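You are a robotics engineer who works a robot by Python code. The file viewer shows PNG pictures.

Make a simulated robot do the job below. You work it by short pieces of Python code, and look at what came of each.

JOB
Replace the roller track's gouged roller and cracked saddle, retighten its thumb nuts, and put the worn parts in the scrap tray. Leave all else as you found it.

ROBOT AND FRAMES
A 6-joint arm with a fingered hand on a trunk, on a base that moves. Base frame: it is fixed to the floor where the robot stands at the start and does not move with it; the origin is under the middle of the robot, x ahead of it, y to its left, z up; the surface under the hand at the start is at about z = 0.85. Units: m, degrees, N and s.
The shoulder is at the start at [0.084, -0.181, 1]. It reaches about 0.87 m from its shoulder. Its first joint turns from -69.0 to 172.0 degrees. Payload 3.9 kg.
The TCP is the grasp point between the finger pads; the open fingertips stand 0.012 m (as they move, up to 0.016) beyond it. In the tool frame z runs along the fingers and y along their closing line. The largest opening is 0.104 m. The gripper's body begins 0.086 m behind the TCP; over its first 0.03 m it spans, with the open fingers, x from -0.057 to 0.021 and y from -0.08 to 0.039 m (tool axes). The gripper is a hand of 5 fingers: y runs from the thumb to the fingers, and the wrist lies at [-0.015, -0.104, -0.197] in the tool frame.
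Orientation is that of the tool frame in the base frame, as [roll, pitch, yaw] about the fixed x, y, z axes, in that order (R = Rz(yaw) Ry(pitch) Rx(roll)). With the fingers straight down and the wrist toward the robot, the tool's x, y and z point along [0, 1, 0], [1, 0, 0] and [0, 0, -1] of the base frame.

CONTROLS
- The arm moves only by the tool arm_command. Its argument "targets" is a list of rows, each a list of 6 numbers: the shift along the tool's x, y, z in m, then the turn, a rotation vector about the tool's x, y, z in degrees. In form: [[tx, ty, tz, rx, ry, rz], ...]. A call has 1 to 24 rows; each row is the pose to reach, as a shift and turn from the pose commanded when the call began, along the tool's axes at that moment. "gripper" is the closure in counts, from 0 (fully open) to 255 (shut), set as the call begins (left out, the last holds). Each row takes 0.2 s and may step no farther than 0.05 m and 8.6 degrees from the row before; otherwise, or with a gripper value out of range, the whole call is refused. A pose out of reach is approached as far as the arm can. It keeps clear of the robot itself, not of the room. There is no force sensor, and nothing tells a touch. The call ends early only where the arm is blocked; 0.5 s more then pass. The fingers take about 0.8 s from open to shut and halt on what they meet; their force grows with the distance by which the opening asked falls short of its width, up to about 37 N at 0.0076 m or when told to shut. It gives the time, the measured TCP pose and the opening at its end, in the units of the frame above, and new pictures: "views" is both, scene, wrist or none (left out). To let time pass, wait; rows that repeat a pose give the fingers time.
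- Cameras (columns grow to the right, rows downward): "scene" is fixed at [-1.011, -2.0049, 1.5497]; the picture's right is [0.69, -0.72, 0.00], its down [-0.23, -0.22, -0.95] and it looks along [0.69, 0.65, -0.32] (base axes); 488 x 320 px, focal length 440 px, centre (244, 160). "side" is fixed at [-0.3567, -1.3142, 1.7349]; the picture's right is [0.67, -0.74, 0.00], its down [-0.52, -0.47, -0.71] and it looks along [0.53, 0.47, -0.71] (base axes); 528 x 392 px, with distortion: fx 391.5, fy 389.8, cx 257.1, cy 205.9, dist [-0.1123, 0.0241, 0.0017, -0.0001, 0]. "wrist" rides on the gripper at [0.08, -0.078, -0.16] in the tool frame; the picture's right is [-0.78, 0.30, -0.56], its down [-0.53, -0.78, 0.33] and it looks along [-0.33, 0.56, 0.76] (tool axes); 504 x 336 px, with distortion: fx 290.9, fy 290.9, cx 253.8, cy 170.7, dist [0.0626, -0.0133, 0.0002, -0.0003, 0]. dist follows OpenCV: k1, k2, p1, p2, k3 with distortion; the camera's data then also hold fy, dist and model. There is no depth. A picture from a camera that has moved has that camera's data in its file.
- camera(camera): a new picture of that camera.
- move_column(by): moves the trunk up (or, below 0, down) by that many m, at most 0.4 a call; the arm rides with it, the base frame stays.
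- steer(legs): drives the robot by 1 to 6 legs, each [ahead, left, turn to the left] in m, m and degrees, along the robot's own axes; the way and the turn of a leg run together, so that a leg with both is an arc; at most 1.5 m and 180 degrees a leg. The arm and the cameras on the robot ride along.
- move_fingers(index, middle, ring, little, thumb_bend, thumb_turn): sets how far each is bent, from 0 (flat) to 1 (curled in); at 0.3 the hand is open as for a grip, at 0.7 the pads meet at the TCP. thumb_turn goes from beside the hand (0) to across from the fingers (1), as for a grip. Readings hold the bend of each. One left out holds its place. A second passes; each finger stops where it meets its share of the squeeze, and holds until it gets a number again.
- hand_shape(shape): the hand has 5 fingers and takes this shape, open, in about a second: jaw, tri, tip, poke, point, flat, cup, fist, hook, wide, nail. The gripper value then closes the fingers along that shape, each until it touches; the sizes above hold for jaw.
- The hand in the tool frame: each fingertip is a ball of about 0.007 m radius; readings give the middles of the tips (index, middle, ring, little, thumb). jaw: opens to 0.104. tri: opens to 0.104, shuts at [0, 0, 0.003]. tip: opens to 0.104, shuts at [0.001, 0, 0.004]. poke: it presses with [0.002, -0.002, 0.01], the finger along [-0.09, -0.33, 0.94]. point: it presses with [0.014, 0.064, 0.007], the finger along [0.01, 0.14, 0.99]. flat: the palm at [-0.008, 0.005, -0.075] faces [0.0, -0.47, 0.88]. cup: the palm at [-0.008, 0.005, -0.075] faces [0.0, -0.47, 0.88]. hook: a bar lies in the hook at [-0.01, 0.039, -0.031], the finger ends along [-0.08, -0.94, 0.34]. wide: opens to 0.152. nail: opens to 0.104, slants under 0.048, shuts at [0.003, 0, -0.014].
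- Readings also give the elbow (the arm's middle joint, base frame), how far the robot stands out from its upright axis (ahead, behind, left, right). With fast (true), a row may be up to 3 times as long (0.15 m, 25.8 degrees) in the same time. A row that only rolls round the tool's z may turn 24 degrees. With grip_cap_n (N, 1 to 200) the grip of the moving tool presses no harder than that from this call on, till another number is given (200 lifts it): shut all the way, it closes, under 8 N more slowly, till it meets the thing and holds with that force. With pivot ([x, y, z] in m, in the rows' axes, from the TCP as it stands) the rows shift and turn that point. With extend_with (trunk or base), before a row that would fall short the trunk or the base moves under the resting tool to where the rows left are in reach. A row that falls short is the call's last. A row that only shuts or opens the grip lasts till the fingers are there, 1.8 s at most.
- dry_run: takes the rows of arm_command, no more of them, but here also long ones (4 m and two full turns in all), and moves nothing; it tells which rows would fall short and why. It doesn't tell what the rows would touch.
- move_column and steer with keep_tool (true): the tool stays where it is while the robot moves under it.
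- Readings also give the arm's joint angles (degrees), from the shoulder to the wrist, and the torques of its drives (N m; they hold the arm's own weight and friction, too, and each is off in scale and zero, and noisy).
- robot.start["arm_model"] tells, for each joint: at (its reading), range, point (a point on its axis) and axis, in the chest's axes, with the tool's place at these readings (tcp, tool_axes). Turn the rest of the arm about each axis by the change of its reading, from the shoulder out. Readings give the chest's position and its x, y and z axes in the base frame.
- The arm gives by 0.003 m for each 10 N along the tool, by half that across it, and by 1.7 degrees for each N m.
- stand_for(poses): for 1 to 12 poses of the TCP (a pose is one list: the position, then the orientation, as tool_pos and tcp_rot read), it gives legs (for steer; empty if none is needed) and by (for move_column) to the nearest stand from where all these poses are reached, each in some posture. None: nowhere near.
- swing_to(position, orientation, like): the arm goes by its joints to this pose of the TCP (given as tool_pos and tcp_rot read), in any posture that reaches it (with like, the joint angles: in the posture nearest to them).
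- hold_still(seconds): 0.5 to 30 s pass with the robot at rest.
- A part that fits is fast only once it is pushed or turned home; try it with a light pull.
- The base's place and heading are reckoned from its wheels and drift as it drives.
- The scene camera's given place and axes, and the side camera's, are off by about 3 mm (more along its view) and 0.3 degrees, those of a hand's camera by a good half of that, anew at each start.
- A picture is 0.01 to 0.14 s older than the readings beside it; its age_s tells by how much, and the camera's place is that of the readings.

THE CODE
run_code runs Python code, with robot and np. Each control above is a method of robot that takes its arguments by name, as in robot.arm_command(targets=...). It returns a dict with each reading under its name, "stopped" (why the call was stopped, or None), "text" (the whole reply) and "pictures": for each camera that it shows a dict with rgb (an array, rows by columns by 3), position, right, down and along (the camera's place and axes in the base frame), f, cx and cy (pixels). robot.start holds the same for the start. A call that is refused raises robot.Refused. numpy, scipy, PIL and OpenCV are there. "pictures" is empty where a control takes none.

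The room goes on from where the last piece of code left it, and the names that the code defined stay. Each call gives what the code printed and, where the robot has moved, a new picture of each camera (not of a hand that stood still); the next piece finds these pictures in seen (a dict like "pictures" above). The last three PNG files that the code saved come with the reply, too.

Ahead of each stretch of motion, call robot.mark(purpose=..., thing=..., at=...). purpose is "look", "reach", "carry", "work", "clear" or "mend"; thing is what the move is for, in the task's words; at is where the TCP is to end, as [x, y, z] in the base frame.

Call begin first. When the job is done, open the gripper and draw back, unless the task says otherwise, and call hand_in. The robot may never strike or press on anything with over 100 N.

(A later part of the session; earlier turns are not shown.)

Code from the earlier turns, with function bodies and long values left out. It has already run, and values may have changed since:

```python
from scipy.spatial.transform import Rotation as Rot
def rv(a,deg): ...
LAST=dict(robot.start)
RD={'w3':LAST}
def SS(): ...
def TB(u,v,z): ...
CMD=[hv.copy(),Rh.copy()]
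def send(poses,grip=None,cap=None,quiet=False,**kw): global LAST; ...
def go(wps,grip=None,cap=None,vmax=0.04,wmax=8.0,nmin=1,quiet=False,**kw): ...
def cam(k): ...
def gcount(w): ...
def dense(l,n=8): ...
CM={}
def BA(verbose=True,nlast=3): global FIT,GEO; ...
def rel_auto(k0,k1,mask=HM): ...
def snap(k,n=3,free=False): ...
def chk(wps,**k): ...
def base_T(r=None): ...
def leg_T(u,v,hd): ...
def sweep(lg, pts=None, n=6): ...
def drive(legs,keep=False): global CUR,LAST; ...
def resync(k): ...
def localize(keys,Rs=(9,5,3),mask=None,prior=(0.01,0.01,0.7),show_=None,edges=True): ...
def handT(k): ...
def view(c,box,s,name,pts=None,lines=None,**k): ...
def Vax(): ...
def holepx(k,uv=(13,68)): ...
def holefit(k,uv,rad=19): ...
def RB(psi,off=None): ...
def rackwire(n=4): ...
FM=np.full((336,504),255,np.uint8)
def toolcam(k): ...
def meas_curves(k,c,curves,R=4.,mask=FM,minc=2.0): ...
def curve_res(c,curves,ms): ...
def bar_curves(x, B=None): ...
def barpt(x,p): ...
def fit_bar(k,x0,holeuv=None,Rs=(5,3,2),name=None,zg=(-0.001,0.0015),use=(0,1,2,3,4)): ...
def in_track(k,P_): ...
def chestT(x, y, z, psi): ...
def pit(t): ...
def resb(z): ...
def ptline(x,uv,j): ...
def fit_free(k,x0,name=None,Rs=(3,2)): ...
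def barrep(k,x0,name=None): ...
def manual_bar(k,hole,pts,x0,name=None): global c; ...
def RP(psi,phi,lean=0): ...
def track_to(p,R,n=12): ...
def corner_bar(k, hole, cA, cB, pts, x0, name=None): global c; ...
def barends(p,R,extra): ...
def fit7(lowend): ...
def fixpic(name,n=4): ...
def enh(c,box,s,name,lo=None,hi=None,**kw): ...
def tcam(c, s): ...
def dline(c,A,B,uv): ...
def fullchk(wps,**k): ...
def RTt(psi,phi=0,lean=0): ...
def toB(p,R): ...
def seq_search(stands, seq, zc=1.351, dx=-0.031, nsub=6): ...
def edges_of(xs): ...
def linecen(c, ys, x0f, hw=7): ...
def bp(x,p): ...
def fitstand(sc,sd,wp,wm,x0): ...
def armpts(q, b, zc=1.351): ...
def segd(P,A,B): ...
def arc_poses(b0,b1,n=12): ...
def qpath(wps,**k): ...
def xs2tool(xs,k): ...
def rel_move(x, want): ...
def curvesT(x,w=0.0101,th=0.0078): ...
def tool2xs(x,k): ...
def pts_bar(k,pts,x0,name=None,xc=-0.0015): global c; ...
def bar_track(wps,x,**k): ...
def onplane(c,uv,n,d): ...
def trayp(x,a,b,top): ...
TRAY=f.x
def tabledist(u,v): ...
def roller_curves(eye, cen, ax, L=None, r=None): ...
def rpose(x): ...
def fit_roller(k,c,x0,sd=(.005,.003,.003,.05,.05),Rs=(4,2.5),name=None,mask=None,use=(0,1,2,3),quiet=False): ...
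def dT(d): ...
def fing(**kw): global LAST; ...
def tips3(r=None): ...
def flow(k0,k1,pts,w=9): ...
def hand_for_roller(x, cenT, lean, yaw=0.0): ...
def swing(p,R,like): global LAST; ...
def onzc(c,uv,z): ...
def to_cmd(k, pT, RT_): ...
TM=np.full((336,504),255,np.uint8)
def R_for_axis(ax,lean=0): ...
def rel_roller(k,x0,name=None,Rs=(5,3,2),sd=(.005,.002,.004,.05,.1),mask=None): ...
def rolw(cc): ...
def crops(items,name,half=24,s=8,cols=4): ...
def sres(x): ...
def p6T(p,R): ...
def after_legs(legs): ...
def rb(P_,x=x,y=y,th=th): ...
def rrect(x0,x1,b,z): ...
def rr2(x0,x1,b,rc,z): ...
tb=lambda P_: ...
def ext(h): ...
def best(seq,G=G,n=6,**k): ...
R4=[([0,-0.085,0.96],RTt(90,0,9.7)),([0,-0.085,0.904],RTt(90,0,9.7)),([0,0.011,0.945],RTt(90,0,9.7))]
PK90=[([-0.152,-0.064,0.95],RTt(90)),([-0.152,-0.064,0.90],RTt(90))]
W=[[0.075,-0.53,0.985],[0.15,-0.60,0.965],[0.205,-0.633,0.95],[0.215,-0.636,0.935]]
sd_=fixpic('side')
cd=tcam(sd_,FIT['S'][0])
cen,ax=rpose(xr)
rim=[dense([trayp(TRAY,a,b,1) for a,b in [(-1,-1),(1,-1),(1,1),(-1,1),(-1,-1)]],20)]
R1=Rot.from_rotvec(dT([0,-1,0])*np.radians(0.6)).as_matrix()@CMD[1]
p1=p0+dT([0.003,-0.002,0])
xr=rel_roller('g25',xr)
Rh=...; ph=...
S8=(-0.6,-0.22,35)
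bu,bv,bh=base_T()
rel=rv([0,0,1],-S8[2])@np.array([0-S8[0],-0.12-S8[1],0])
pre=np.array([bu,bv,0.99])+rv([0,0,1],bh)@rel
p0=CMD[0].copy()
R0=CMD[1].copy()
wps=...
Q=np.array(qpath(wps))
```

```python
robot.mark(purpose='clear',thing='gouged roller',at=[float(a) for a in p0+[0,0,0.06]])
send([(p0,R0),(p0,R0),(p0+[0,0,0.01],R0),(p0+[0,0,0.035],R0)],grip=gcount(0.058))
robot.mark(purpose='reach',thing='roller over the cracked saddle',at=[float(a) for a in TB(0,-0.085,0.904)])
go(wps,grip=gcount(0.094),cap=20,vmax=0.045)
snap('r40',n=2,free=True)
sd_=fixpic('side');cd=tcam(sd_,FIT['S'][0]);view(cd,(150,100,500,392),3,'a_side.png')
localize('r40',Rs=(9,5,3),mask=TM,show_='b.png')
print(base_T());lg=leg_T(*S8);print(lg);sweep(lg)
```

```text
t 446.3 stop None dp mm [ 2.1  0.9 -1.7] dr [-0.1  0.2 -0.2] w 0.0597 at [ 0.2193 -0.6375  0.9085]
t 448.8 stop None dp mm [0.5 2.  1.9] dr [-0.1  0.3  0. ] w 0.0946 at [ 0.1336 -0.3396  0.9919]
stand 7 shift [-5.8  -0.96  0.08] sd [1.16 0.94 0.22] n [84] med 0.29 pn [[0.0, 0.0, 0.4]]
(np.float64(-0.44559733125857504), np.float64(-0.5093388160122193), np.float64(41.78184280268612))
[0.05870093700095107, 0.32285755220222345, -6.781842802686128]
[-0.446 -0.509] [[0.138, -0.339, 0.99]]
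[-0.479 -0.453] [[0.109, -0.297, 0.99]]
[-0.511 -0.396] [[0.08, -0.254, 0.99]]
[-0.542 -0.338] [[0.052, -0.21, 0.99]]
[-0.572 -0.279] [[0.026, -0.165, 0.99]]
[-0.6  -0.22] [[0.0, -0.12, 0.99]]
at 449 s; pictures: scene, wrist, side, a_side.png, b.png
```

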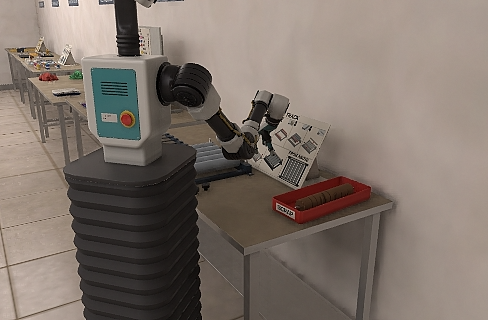

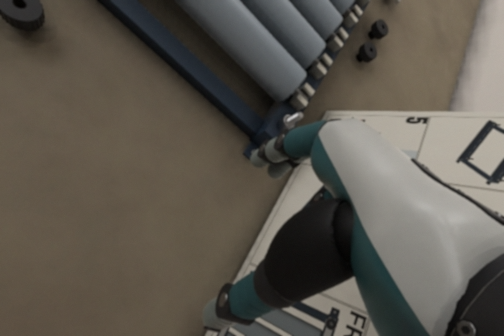

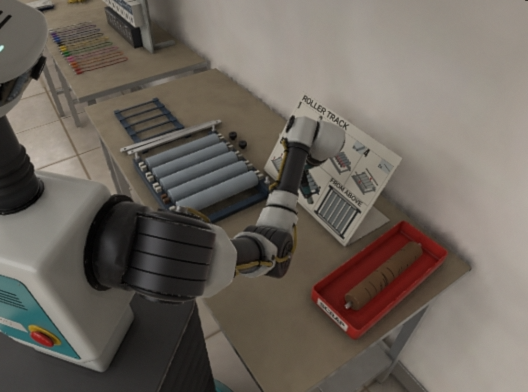

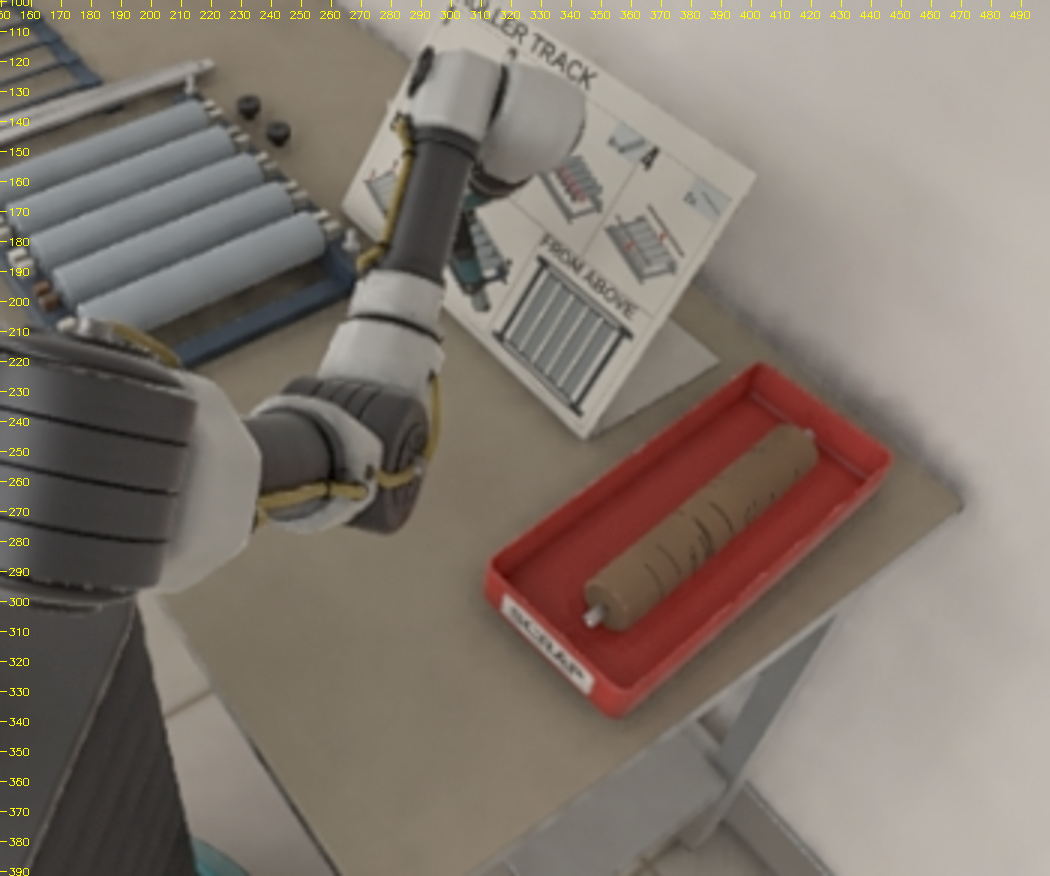

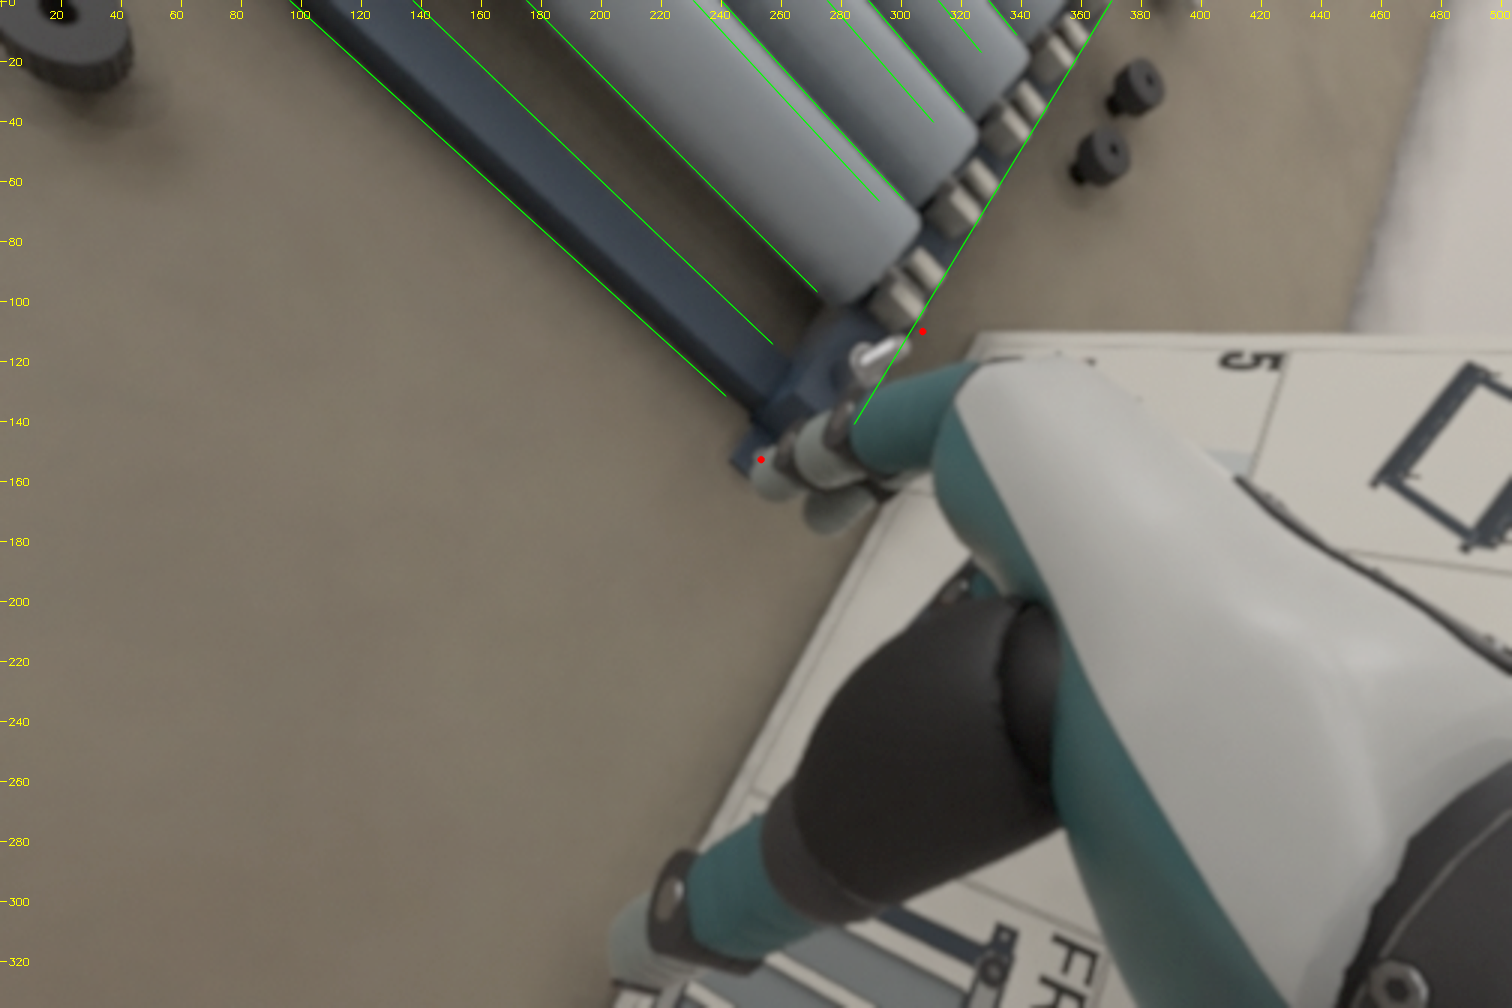

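```python
G=np.array([(u,v,h) for u in np.arange(-0.64,-0.53,0.02) for v in np.arange(-0.32,-0.15,0.02) for h in range(28,48,2)])
w2=seq_search(G,R4)[0];w3=seq_search(G,PK90)[0];w23=np.minimum(w2,w3)
WW={}
for psi,phi in ((-30,-25),(-15,-15),(0,-15),(0,0),(15,-20)):
    w4,Qs,Es=seq_search(G,[([-0.152,-0.064,0.96],RTt(90)),([0.02,-0.33,0.97],RTt((90+psi)/2,phi/2)),([0.085,-0.59,0.94],RTt(psi,phi)),([0.085,-0.59,0.875],RTt(psi,phi))])
    w=np.minimum(w23,w4);WW[psi,phi]=w
    d=(G[:,None]-G[None])/[0.021,0.021,2.1];nb=(np.abs(d).max(2)<=1)&((np.abs(d)>0.1).sum(2)<=1)
    wr=np.array([w[m].min() if m.sum()==7 else -99 for m in nb]);i=wr.argmax();print(psi,phi,np.round(G[i],2),round(w[i],1),round(wr[i],1),np.round(Qs[i]).astype(int).tolist())
```

```text
-30 -25 [-0.58 -0.26 42.  ] 18.3 17.0 [[12, -1, 112, 26, -97, -39], [-11, 48, 114, 18, -69, 30], [-5, 55, 78, 12, -83, 61], [2, 45, 64, 2, -74, 58]]
-15 -15 [-0.6  -0.18 34.  ] 15.8 14.0 [[12, 4, 113, 35, -99, -42], [-8, 56, 106, 41, -56, 11], [-1, 58, 70, 24, -56, 41], [7, 48, 56, 15, -48, 36]]
0 -15 [-0.6  -0.18 32.  ] 14.4 13.1 [[13, 1, 111, 32, -101, -45], [-2, 52, 103, 47, -58, -4], [-2, 59, 71, 32, -48, 24], [6, 49, 57, 26, -41, 16]]
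0 0 [-0.6  -0.18 32.  ] 14.4 11.1 [[13, 1, 111, 32, -101, -45], [-1, 55, 99, 59, -58, -6], [-4, 65, 67, 59, -40, 16], [8, 54, 52, 55, -38, 2]]
15 -20 [-0.6  -0.18 32.  ] 14.4 13.1 [[13, 1, 111, 32, -101, -45], [-3, 54, 103, 52, -57, -13], [-8, 62, 73, 38, -39, 10], [2, 51, 60, 34, -36, -1]]
at 449 s; pictures: none, as the robot has not moved
```

```python
S8=(-0.59,-0.235,39)
lg=leg_T(*S8);sweep(lg,n=3)
drive([lg])
snap('r41',n=3);resync('r41')
localize('r41',Rs=(12,7,4,3),mask=TM,prior=(0.015,0.015,1.2),show_='b.png')
print(base_T(),handT('r41')[0],LAST['joint angles'])
```

```text
[-0.446 -0.509] [[0.138, -0.339, 0.99]]
[-0.519 -0.373] [[0.069, -0.217, 0.99]]
[-0.59  -0.235] [[0.002, -0.093, 0.99]]
t 451.6 stop None base [-0.587 -0.234 38.682] tcp [ 0.0037 -0.0955  0.9912] dp [-1.3  0.9  1.2] dr [ 0.04  0.2  -0.1 ] w 0.0946
resync [-1.1  0.7  1.1] -0.1
stand 8 shift [ 2.74 -2.2  -0.05] sd [0.8  0.75 0.14] n [170] med 0.21 pn [[-0.0, 0.0, 0.3]]
(np.float64(-0.5901811826603088), np.float64(-0.23339622714974978), np.float64(38.7366777213826)) [ 0.0008 -0.0941  0.9911] [37.7, 11.9, 0.0, 79.6, 33.8, -101.0, -49.6]
at 452 s; pictures: scene, wrist, side, b.png
```

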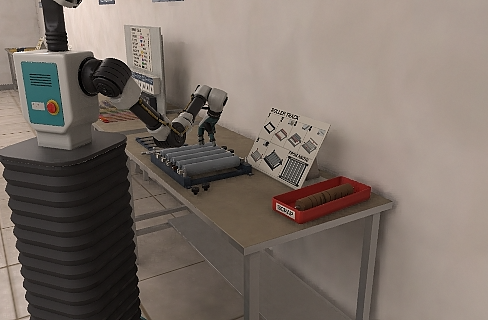

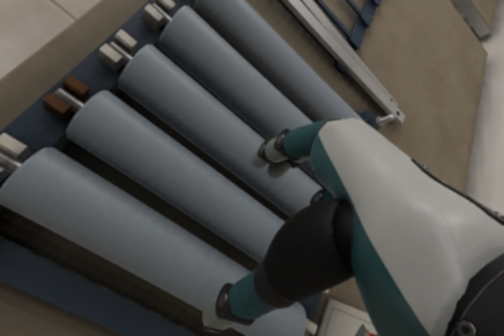

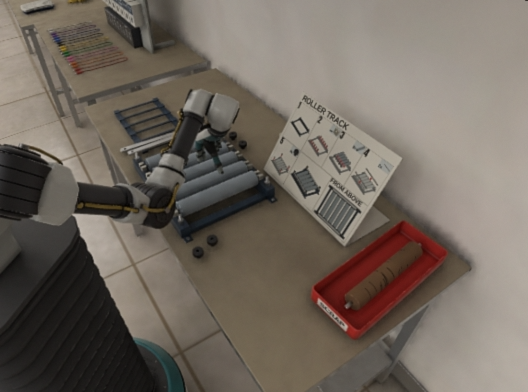

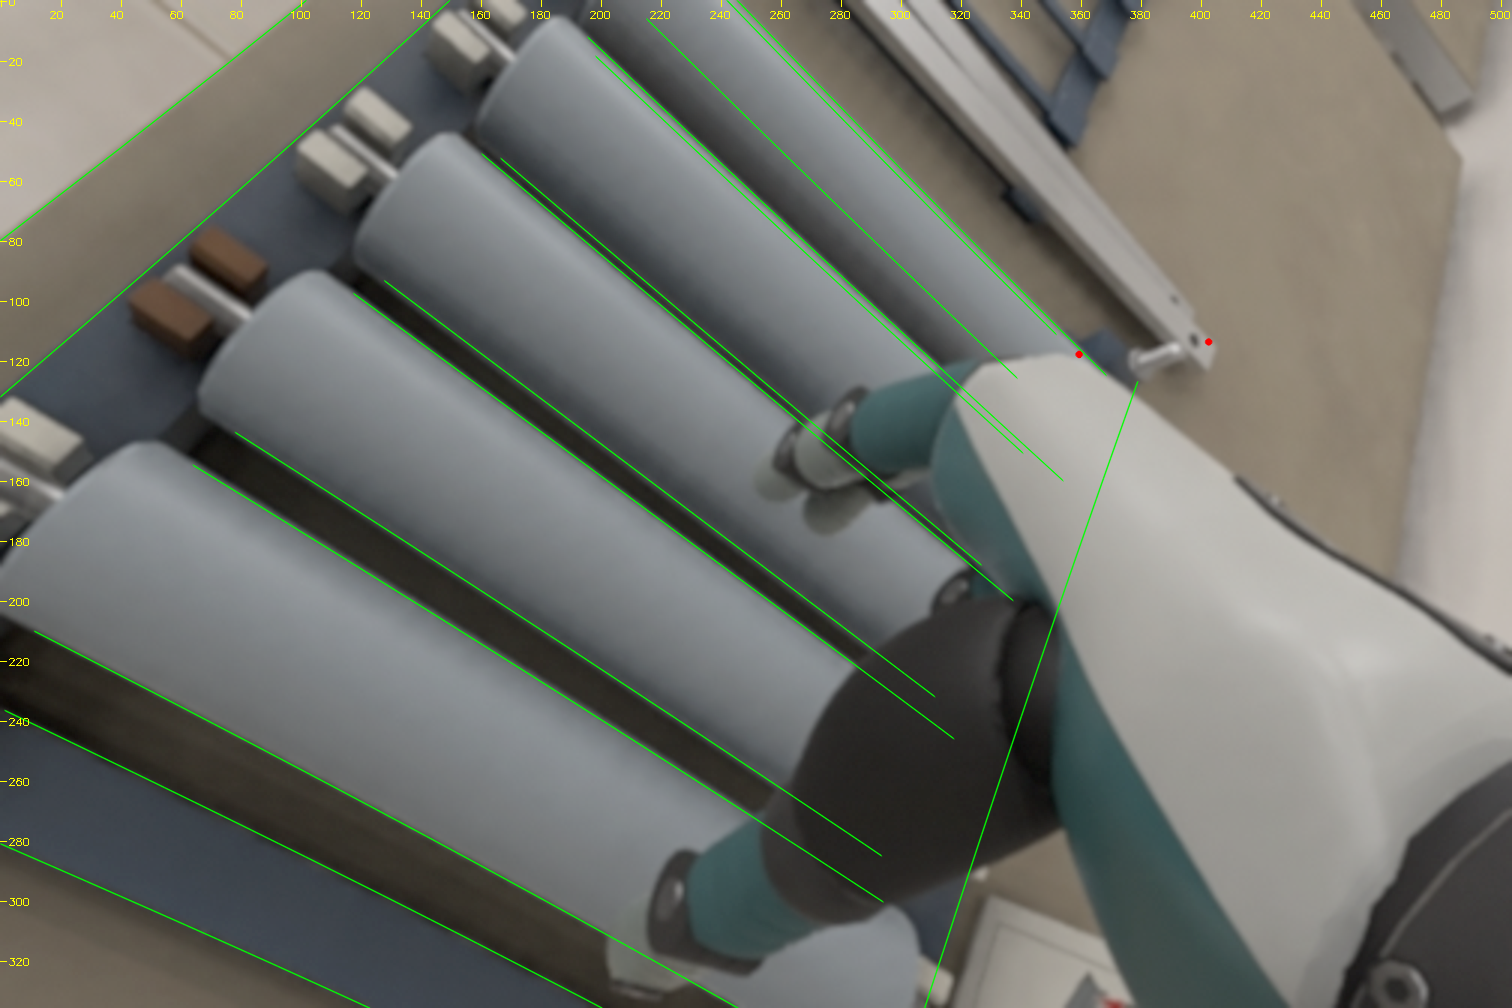

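```python
for i in range(4):
    fing(index=0.335,middle=0.99,ring=0.345,thumb_bend=0.68)
    t=np.array(LAST['fingertips'])
    if t[2,1]>0.052 and t[1,2]<-0.052 and t[4,1]>-0.0145: break
print(LAST['fingertips'])
```

```text
t 452.9 None bend [0.33, 0.69, 0.82, 0.96, 0.69, 0.99] tips [[5.7, 54.0, 3.6], [-10.8, 14.1, -2.1], [5.3, -12.0, 4.2]] w 0.0501 dp [-0.2  0.2  1.1]
t 454.3 None bend [0.33, 0.88, 0.62, 0.96, 0.69, 0.99] tips [[6.0, 54.9, 3.8], [-10.3, -17.5, -34.6], [5.3, -12.0, 4.2]] w 0.0519 dp [-0.2  0.2  1.1]
t 455.6 None bend [0.34, 0.96, 0.46, 0.96, 0.69, 0.99] tips [[6.0, 54.9, 3.8], [-10.0, -11.7, -50.4], [5.3, -12.0, 4.2]] w 0.0517 dp [-0.2  0.2  1.1]
t 456.7 None bend [0.34, 0.99, 0.35, 0.96, 0.69, 0.99] tips [[6.0, 54.9, 3.8], [-9.9, -8.0, -55.5], [5.3, -12.0, 4.2]] w 0.0517 dp [-0.2  0.2  1.1]
[[0.006, 0.0549, 0.0038], [-0.0099, -0.008, -0.0555], [-0.0271, 0.0527, -0.0002], [-0.0361, -0.0092, -0.0606], [0.0053, -0.012, 0.0042]]
at 457 s; pictures: scene, wrist, side
```

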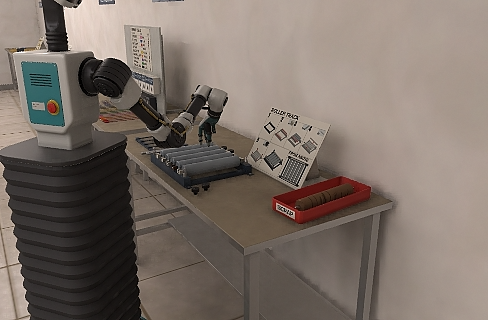

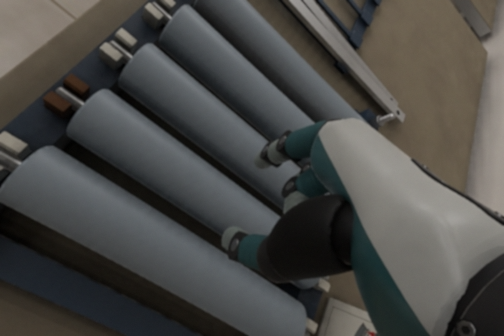

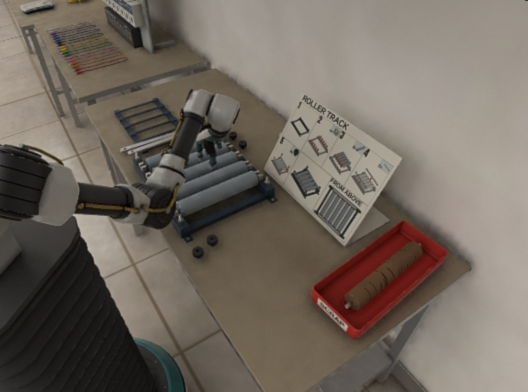

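```python
fing(thumb_turn=1.0,thumb_bend=0.675,ring=0.34)
print(LAST['fingertips'])
c=tcam(cam('r41'),SS())
for v in (0,-0.064,-0.128): x4=fit_roller('r41',c,np.r_[0,v,0.8945,0,0],sd=(.003,.003,.0001,.02,.0005),mask=TM,use=(0,1,3))
p,R=to_cmd('r41',[0.0005,-0.064-0.0213,0.934],RTt(90,0,9.7))
go([(p,R)],vmax=0.025)
snap('r42',n=3,free=True);c=tcam(cam('r42'),SS())
for v in (0,-0.128,-0.064): x4=fit_roller('r42',c,np.r_[0,v,0.8945,0,0],sd=(.003,.003,.0001,.02,.0005),mask=TM&FM,use=(0,1,3),name='sp0.png' if v==-0.064 else None)
ph,Rh=handT('r42');print(ph,np.round(ph+np.array(LAST['fingertips'])@Rh.T,4))
```

```text
t 457.6 None bend [0.34, 0.99, 0.34, 0.96, 0.67, 1.0] tips [[6.0, 54.9, 3.8], [-9.9, -8.0, -55.5], [-0.7, -11.7, 2.7]] w 0.0519 dp [-0.2  0.2  1.1]
[[0.006, 0.0549, 0.0038], [-0.0099, -0.008, -0.0555], [-0.0268, 0.0541, 0.0001], [-0.0361, -0.0092, -0.0606], [-0.0007, -0.0117, 0.0027]]
roller [ -1.3  -1.6 894.5] yaw,pitch [-0.09 -0.  ] sd [0.2 0.3 0.1] [0.2  0.03] n [40 36  0 24]
roller [ -1.5 -64.7 894.5] yaw,pitch [-0.03 -0.  ] sd [0.2 0.1 0.1] [0.11 0.03] n [54 54  0 24]
roller [  -1.4 -127.9  894.5] yaw,pitch [ 0.03 -0.  ] sd [0.1 0.1 0.1] [0.1  0.03] n [50 50  0 17]
t 458.9 stop None dp mm [-2.2 -1.9  1.3] dr [0.1 0.6 0.3] w 0.0519 at [-0.0011 -0.0878  0.9342]
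roller [ -0.8  -0.2 894.5] yaw,pitch [ 0.27 -0.  ] sd [0.1 0.3 0.1] [0.21 0.03] n [33 37  0 24]
roller [  -0.8 -126.9  894.6] yaw,pitch [-0.03 -0.  ] sd [0.2 0.1 0.1] [0.09 0.03] n [39 42  0  7]
roller [ -1.  -64.  894.5] yaw,pitch [-0.05 -0.  ] sd [0.1 0.2 0.1] [0.16 0.03] n [36 31  0 24]
[ 0.0003 -0.0872  0.9334] [[-0.006  -0.0338  0.9204]
 [ 0.0105 -0.0857  0.9894]
 [ 0.0269 -0.0338  0.924 ]
 [ 0.0367 -0.0859  0.9945]
 [ 0.001  -0.0992  0.9327]]
at 459 s; pictures: scene, wrist, side, sp0.png
```

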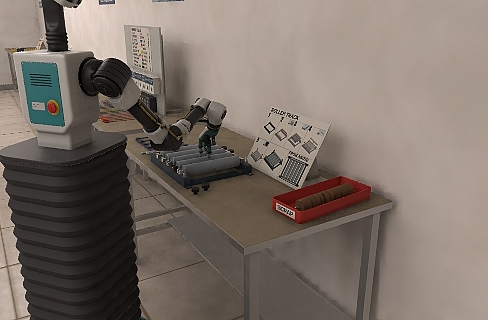

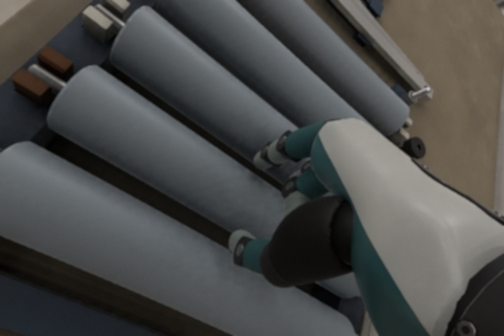

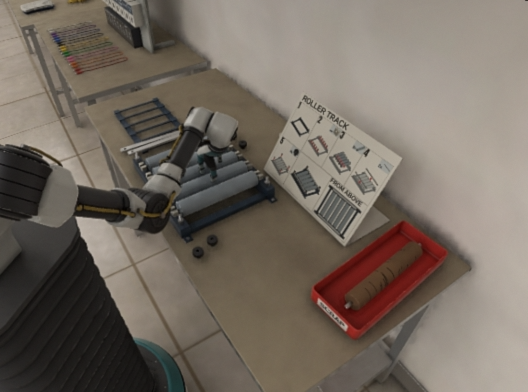

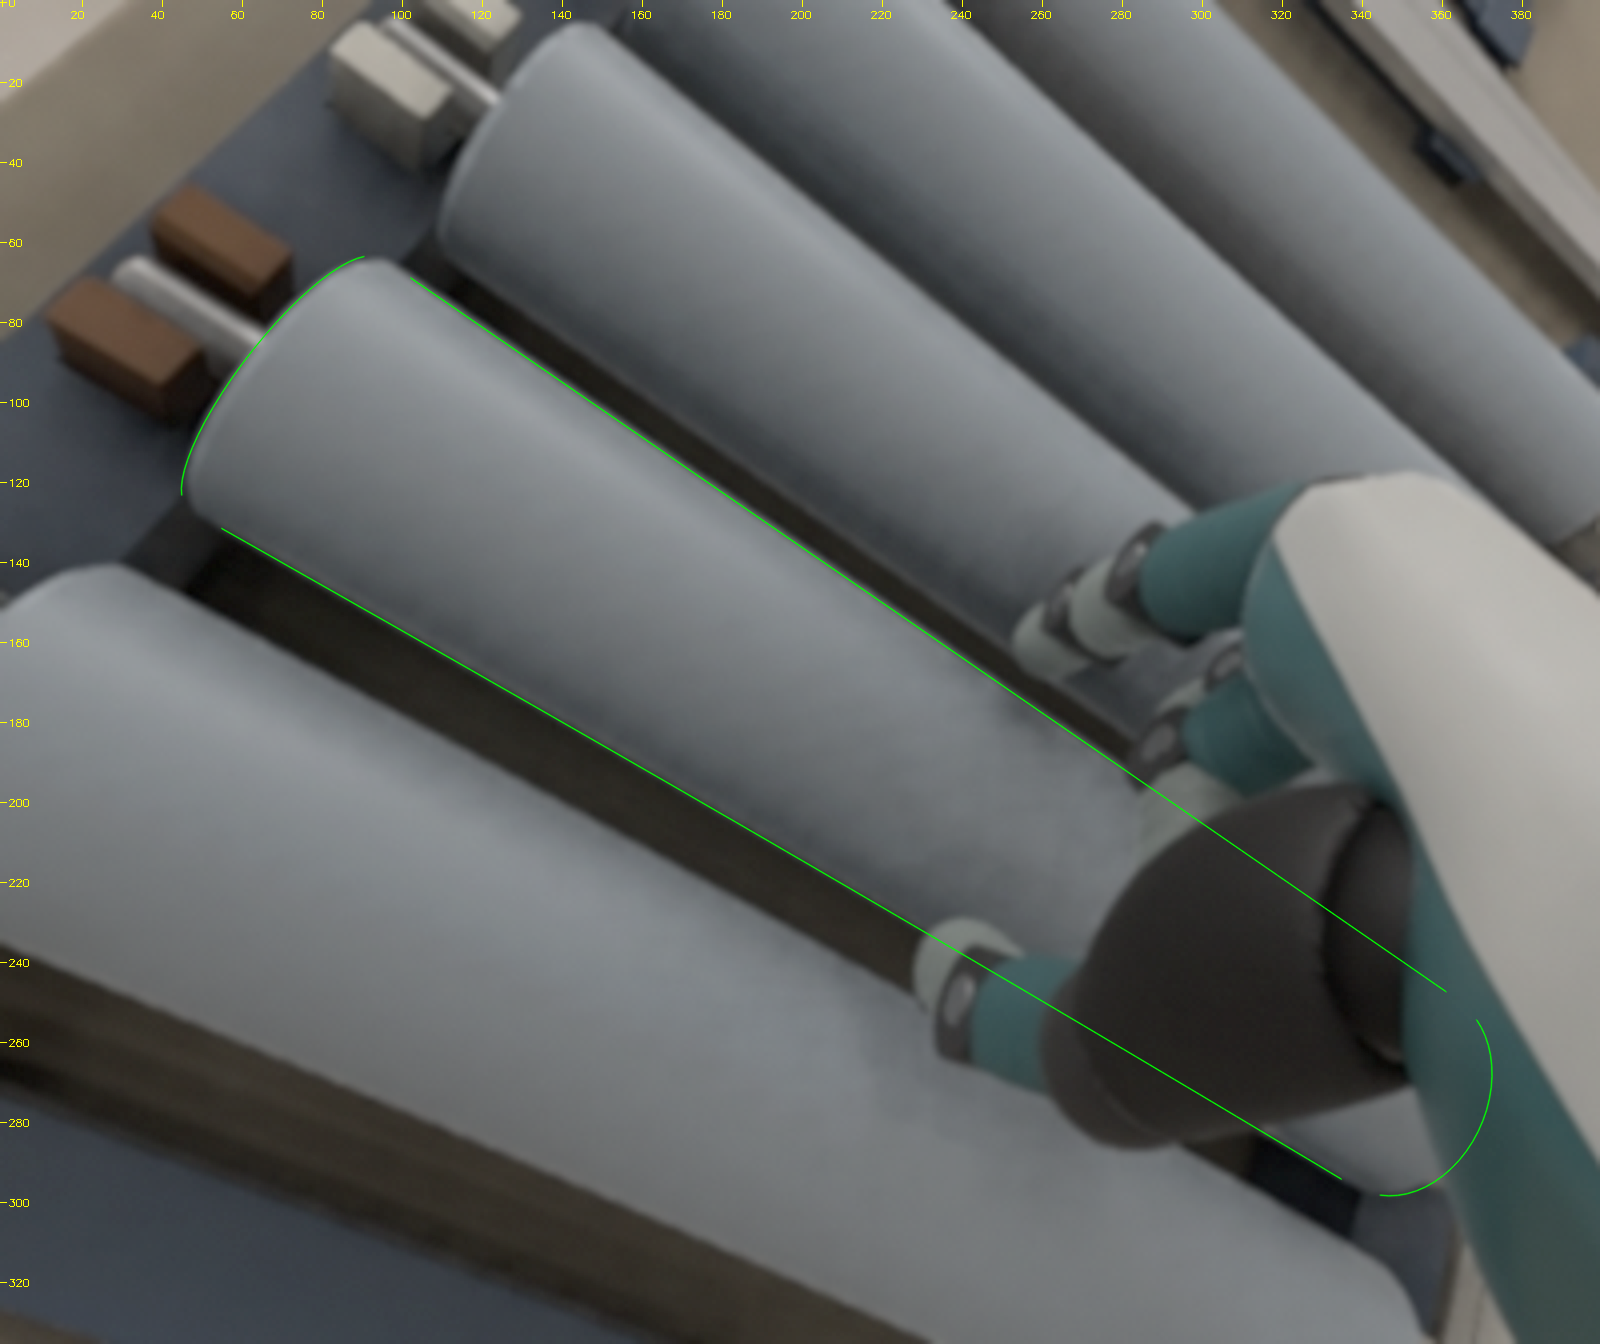

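```python
p,R=to_cmd('r42',[-0.0006,-0.0855,0.9038],RTt(90,0,9.7))
p0=CMD[0].copy()
send([(np.r_[p[:2],p[2]+d],R) for d in (0.024,0.015,0.008,0.003,0.0)])
snap('r43',n=3,free=False);c=tcam(cam('r43'),SS())
xr=rel_roller('r43',np.array([0,0.0226,0.0058,0,0]),name='sp1.png',mask=FM);print(LAST['bend'],LAST['fingertips'],LAST['joint torques'],RD['r42']['joint torques'])
print('earlier');rel_roller('gr8',np.array([0,0.0226,0.0058,0,0]),mask=FM);rel_roller('gr9',np.array([0,0.0226,0.0058,0,0]),mask=FM);rel_roller('gr10',np.array([0,0.0226,0.0058,0.04,0]),mask=FM)
```

```text
t 460.3 stop None dp mm [-0.1 -0.3  2.8] dr [ 0.4 -0.  -0.1] w 0.0492 at [-0.0005 -0.084   0.9061]
roller [ 0.5 20.7  4. ] yaw,pitch [-0.25 -0.03] sd [0.2 0.4 0.9] [0.29 0.6 ] n [29 44 20  0]
  tips vs axis [[0.0342, -0.0002], [-0.0288, -0.0595], [-0.0291, -0.0033]] world ends [[-0.1526, -0.0646, 0.8979], [0.1514, -0.0652, 0.8992]]
[0.33, 0.99, 0.34, 0.96, 0.67, 1.0] [[0.006, 0.0549, 0.0038], [-0.0099, -0.008, -0.0555], [-0.0285, 0.0538, 0.0008], [-0.0361, -0.0092, -0.0606], [-0.0002, -0.0084, 0.0007]] [16.19, 1.49, -0.18, 6.46, 0.06, 0.42, 0.05] [16.75, 2.69, -0.11, 6.85, -0.24, 0.41, 0.0]
earlier
roller [-0.7 22.5  6. ] yaw,pitch [-0.27 -0.32] sd [0.2 0.5 1. ] [0.31 0.63] n [29 39 21  0]
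  tips vs axis [[0.0334, -0.0022], [-0.0317, -0.0597], [-0.0324, -0.0047]] world ends [[-0.1531, 0.0632, 0.8948], [0.1509, 0.0639, 0.8946]]
roller [-0.5 24.9  5.4] yaw,pitch [0.37 0.09] sd [0.2 0.5 1. ] [0.33 0.65] n [28 35 22  0]
  tips vs axis [[0.0294, -0.0032], [-0.034, -0.059], [-0.0305, -0.0037]] world ends [[-0.1535, 0.0663, 0.8943], [0.1505, 0.0663, 0.8962]]
roller [ 1.4 24.2  6.9] yaw,pitch [2.06 1.  ] sd [0.3 0.5 1. ] [0.35 0.67] n [29 39  5  0]
  tips vs axis [[0.0307, -0.0038], [-0.0329, -0.0602], [-0.0295, -0.0032]] world ends [[-0.1547, 0.0704, 0.9138], [0.149, 0.0602, 0.9222]]
at 460 s; pictures: scene, wrist, side, sp1.png
```

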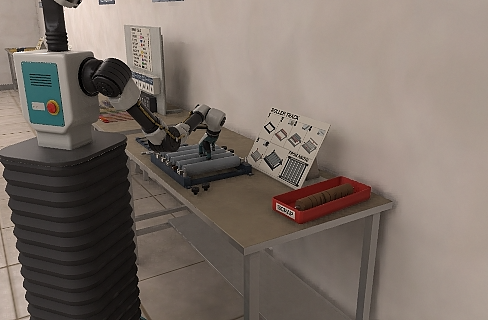

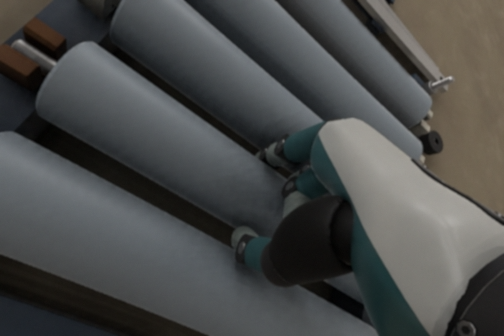

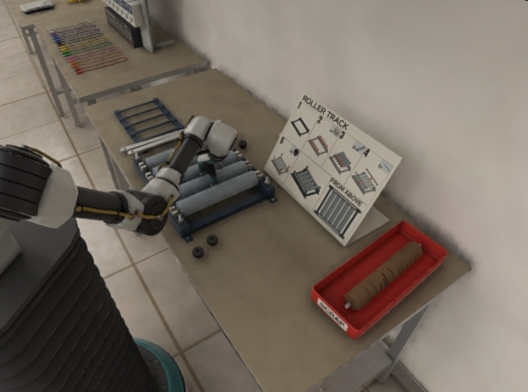

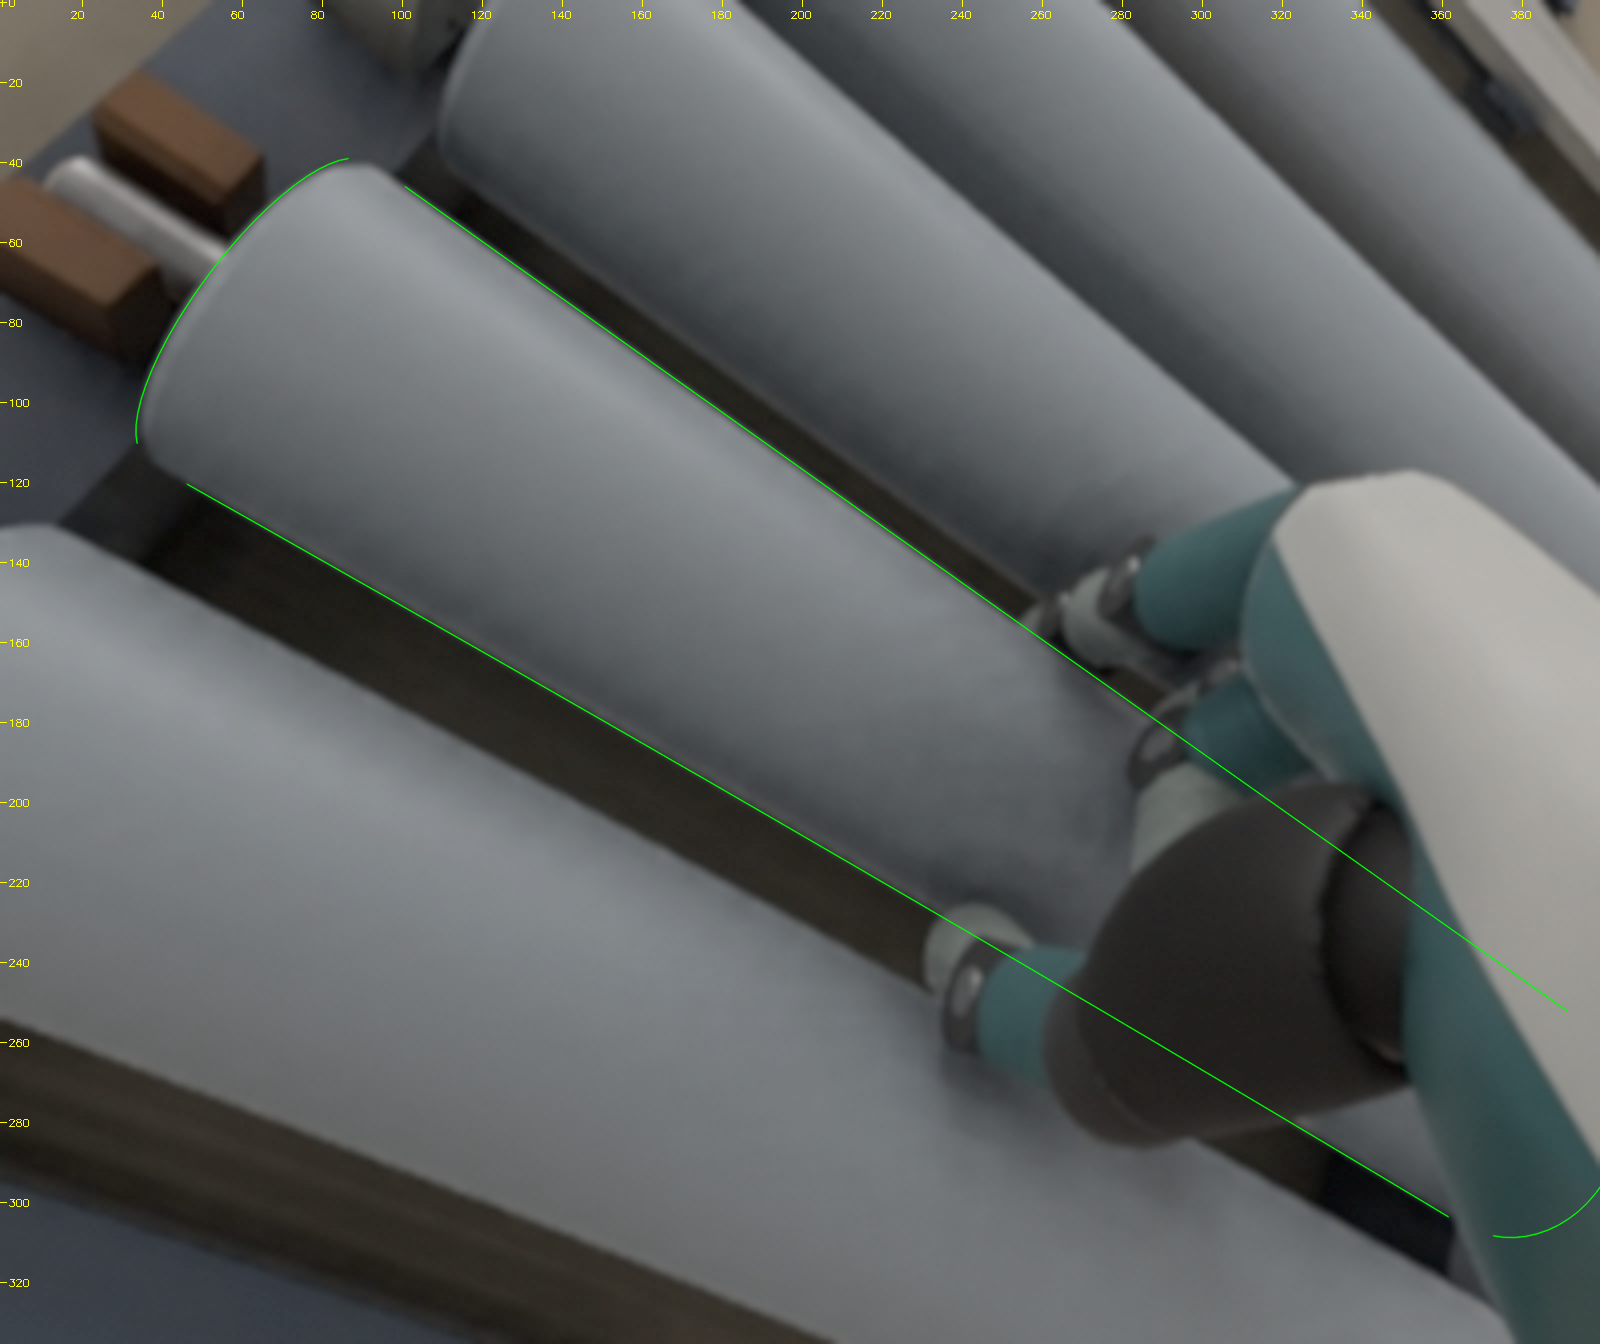

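```python
try: print(rel_auto('r42','r43',FM))
except Exception as e: print(e)
```

```text
({'position': array([ 0.1433, -0.6146,  1.0762]), 'right': array([0.847 , 0.1674, 0.5045]), 'down': array([ 0.2883, -0.9421, -0.1714]), 'along': array([ 0.4466,  0.2907, -0.8462]), 'f': 290.9, 'cx': 253.8, 'cy': 170.7, 'fy': 290.9, 'dist': array([ 0.0626, -0.0133,  0.0002, -0.0003,  0.    ]), 'model': 'radial', 'age_s': 0.124, 'rgb': array([[[149, 139, 128],
        [149, 139, 128],
        [149, 140, 129],
        ...,
        [ 99,  95,  90],
        [ 97,  93,  88],
        [ 94,  91,  85]],

       [[149, 139, 127],
        [149, 139, 127],
        [149, 138, 127],
        ...,
        [ 91,  87,  82],
        [ 83,  79,  75],
        [ 76,  72,  67]],

       [[149, 138, 127],
        [149, 139, 127],
        [148, 137, 126],
        ...,
        [ 75,  71,  67],
        [ 67,  63,  58],
        [ 62,  58,  54]],

       ...,

       [[ 42,  37,  30],
        [ 42,  37,  30],
        [ 41,  37,  30],
        ...,
        [ 31,  30,  29],
        [ 30,  29,  29],
        [ 31,  30,  30]],

       [[ 46,  41,  33],
        [ 44,  39,  32],
        [ 43,  38,  31],
        ...,
        [ 31,  30,  29],
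        [ 30,  29,  29],
        [ 32,  31,  30]],

       [[ 48,  42,  35],
        [ 47,  42,  34],
        [ 46,  41,  34],
        ...,
        [ 30,  29,  29],
        [ 31,  30,  29],
        [ 32,  32,  30]]], shape=(336, 504, 3), dtype=uint8), 'tp': array([ 0.2376, -0.5962,  0.9334]), 'tR': array([[-0.9616,  0.2696, -0.0515],
       [ 0.2744,  0.9479, -0.1617],
       [ 0.0053, -0.1696, -0.9855]])}, array([-0.0018,  0.0083, -0.0291,  1.3317,  0.9036,  0.1869]), 32)
at 460 s; pictures: none, as the robot has not moved
```

```python
fing(index=0.40,ring=0.352,thumb_bend=0.76)
snap('r44',n=2,free=False)
xr=rel_roller('r44',xr+[0,0.002,0,0,0],name='sp1.png',mask=FM);print(LAST['bend'],LAST['fingertips'],LAST['joint torques'])
```

```text
t 461.3 None bend [0.28, 0.99, 0.32, 0.96, 0.79, 1.0] tips [[6.3, 60.1, 1.7], [-9.9, -8.0, -55.5], [0.6, -2.3, 2.1]] w 0.0471 dp [-0.8 -4.   3. ]
roller [ 0.8 25.3  3. ] yaw,pitch [0.19 0.3 ] sd [0.2 0.5 0.9] [0.32 0.62] n [29 44 20  0]
  tips vs axis [[0.0348, -0.0014], [-0.0333, -0.0585], [-0.0276, -0.0009]] world ends [[-0.153, -0.0627, 0.8967], [0.1509, -0.0641, 0.9005]]
[0.28, 0.99, 0.32, 0.96, 0.79, 1.0] [[0.0063, 0.0601, 0.0017], [-0.0099, -0.008, -0.0555], [-0.0276, 0.0571, -0.0004], [-0.0361, -0.0092, -0.0606], [0.0006, -0.0023, 0.0021]] [17.25, -1.9, -0.08, 6.19, 1.08, 1.17, 0.2]
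at 461 s; pictures: scene, wrist, side, sp1.png
```

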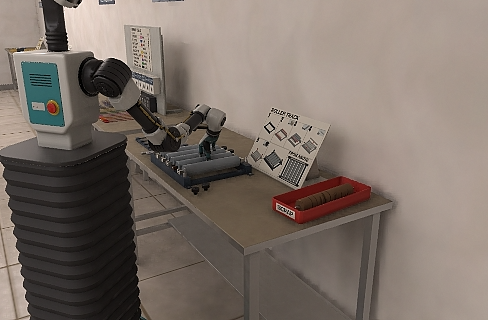

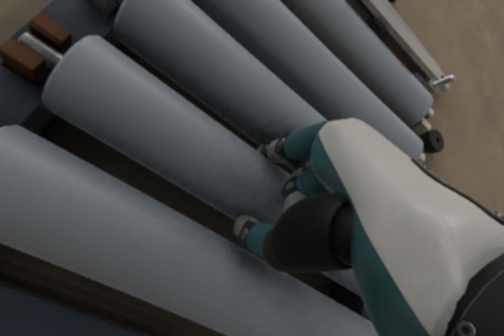

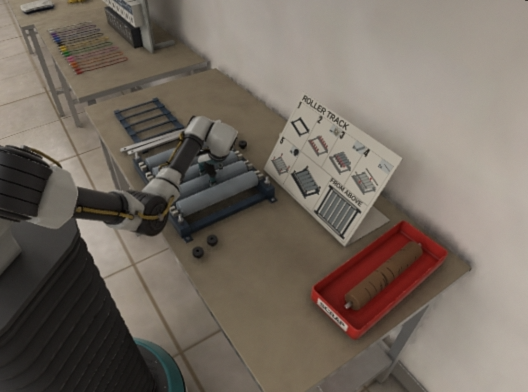

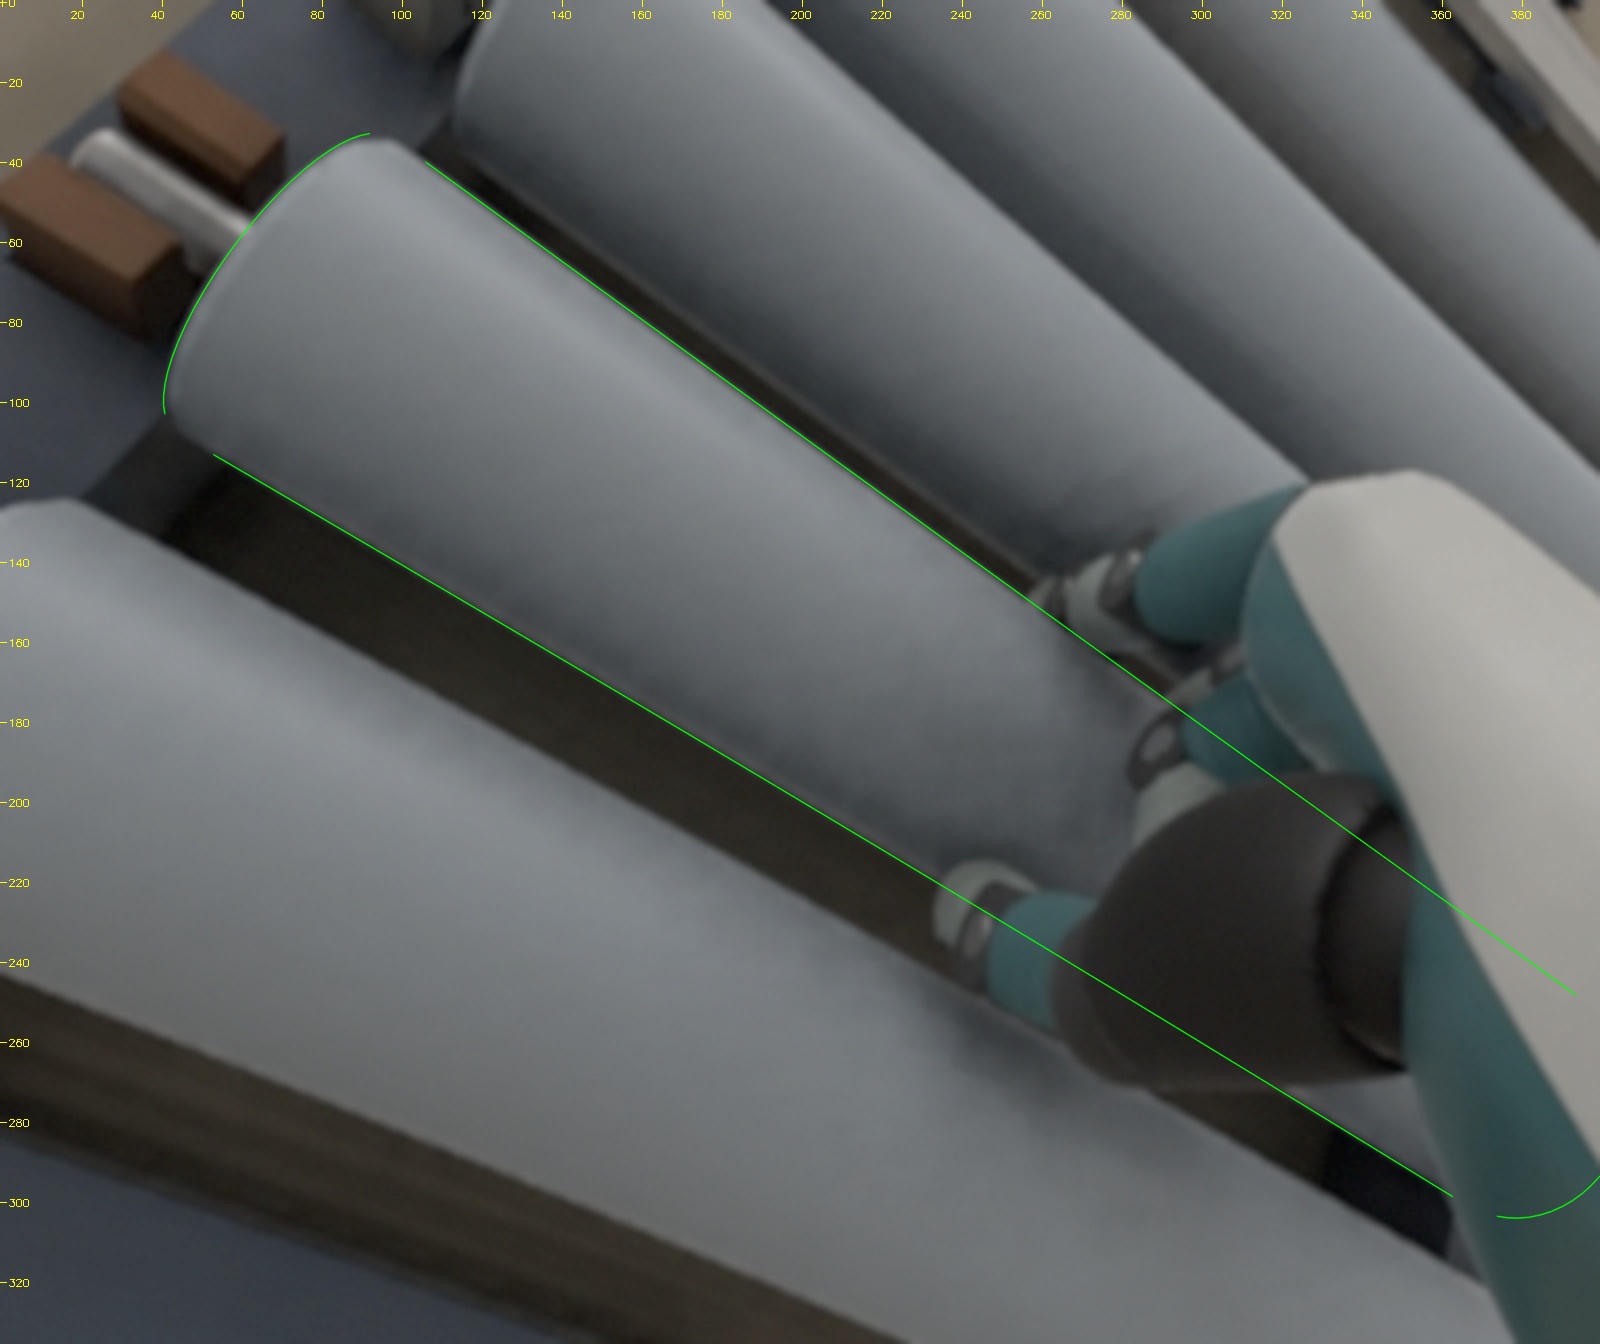

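```python
fing(index=0.40)
snap('r45',n=2,free=False)
xr=rel_roller('r45',xr,name=None,mask=FM);print(LAST['bend'],LAST['fingertips'],LAST['joint torques'])
crops([('gr8',(272,165)),('gr9',(272,165)),('gr11',(272,165)),('r43',(272,165)),('r44',(272,165)),('r45',(272,165))],'a.png',half=40,s=6,cols=3)
```

```text
t 462.6 None bend [0.29, 0.99, 0.33, 0.96, 0.75, 1.0] tips [[6.8, 59.9, 2.4], [-9.9, -8.0, -55.5], [0.1, -2.7, 1.1]] w 0.0473 dp [-0.7 -3.5  2.5]
roller [ 1.  24.6  3.4] yaw,pitch [0.13 0.02] sd [0.2 0.5 0.9] [0.31 0.6 ] n [29 43 20  0]
  tips vs axis [[0.0353, -0.0011], [-0.0326, -0.0589], [-0.0273, -0.0023]] world ends [[-0.1534, -0.0632, 0.8968], [0.1506, -0.0642, 0.8987]]
[0.29, 0.99, 0.33, 0.96, 0.75, 1.0] [[0.0068, 0.0599, 0.0024], [-0.0099, -0.008, -0.0555], [-0.0284, 0.0562, -0.0008], [-0.0361, -0.0092, -0.0606], [0.0001, -0.0027, 0.0011]] [17.12, -0.92, -0.17, 6.4, 0.91, 1.11, 0.24]
at 463 s; pictures: scene, wrist, side, _t.png, a.png
```

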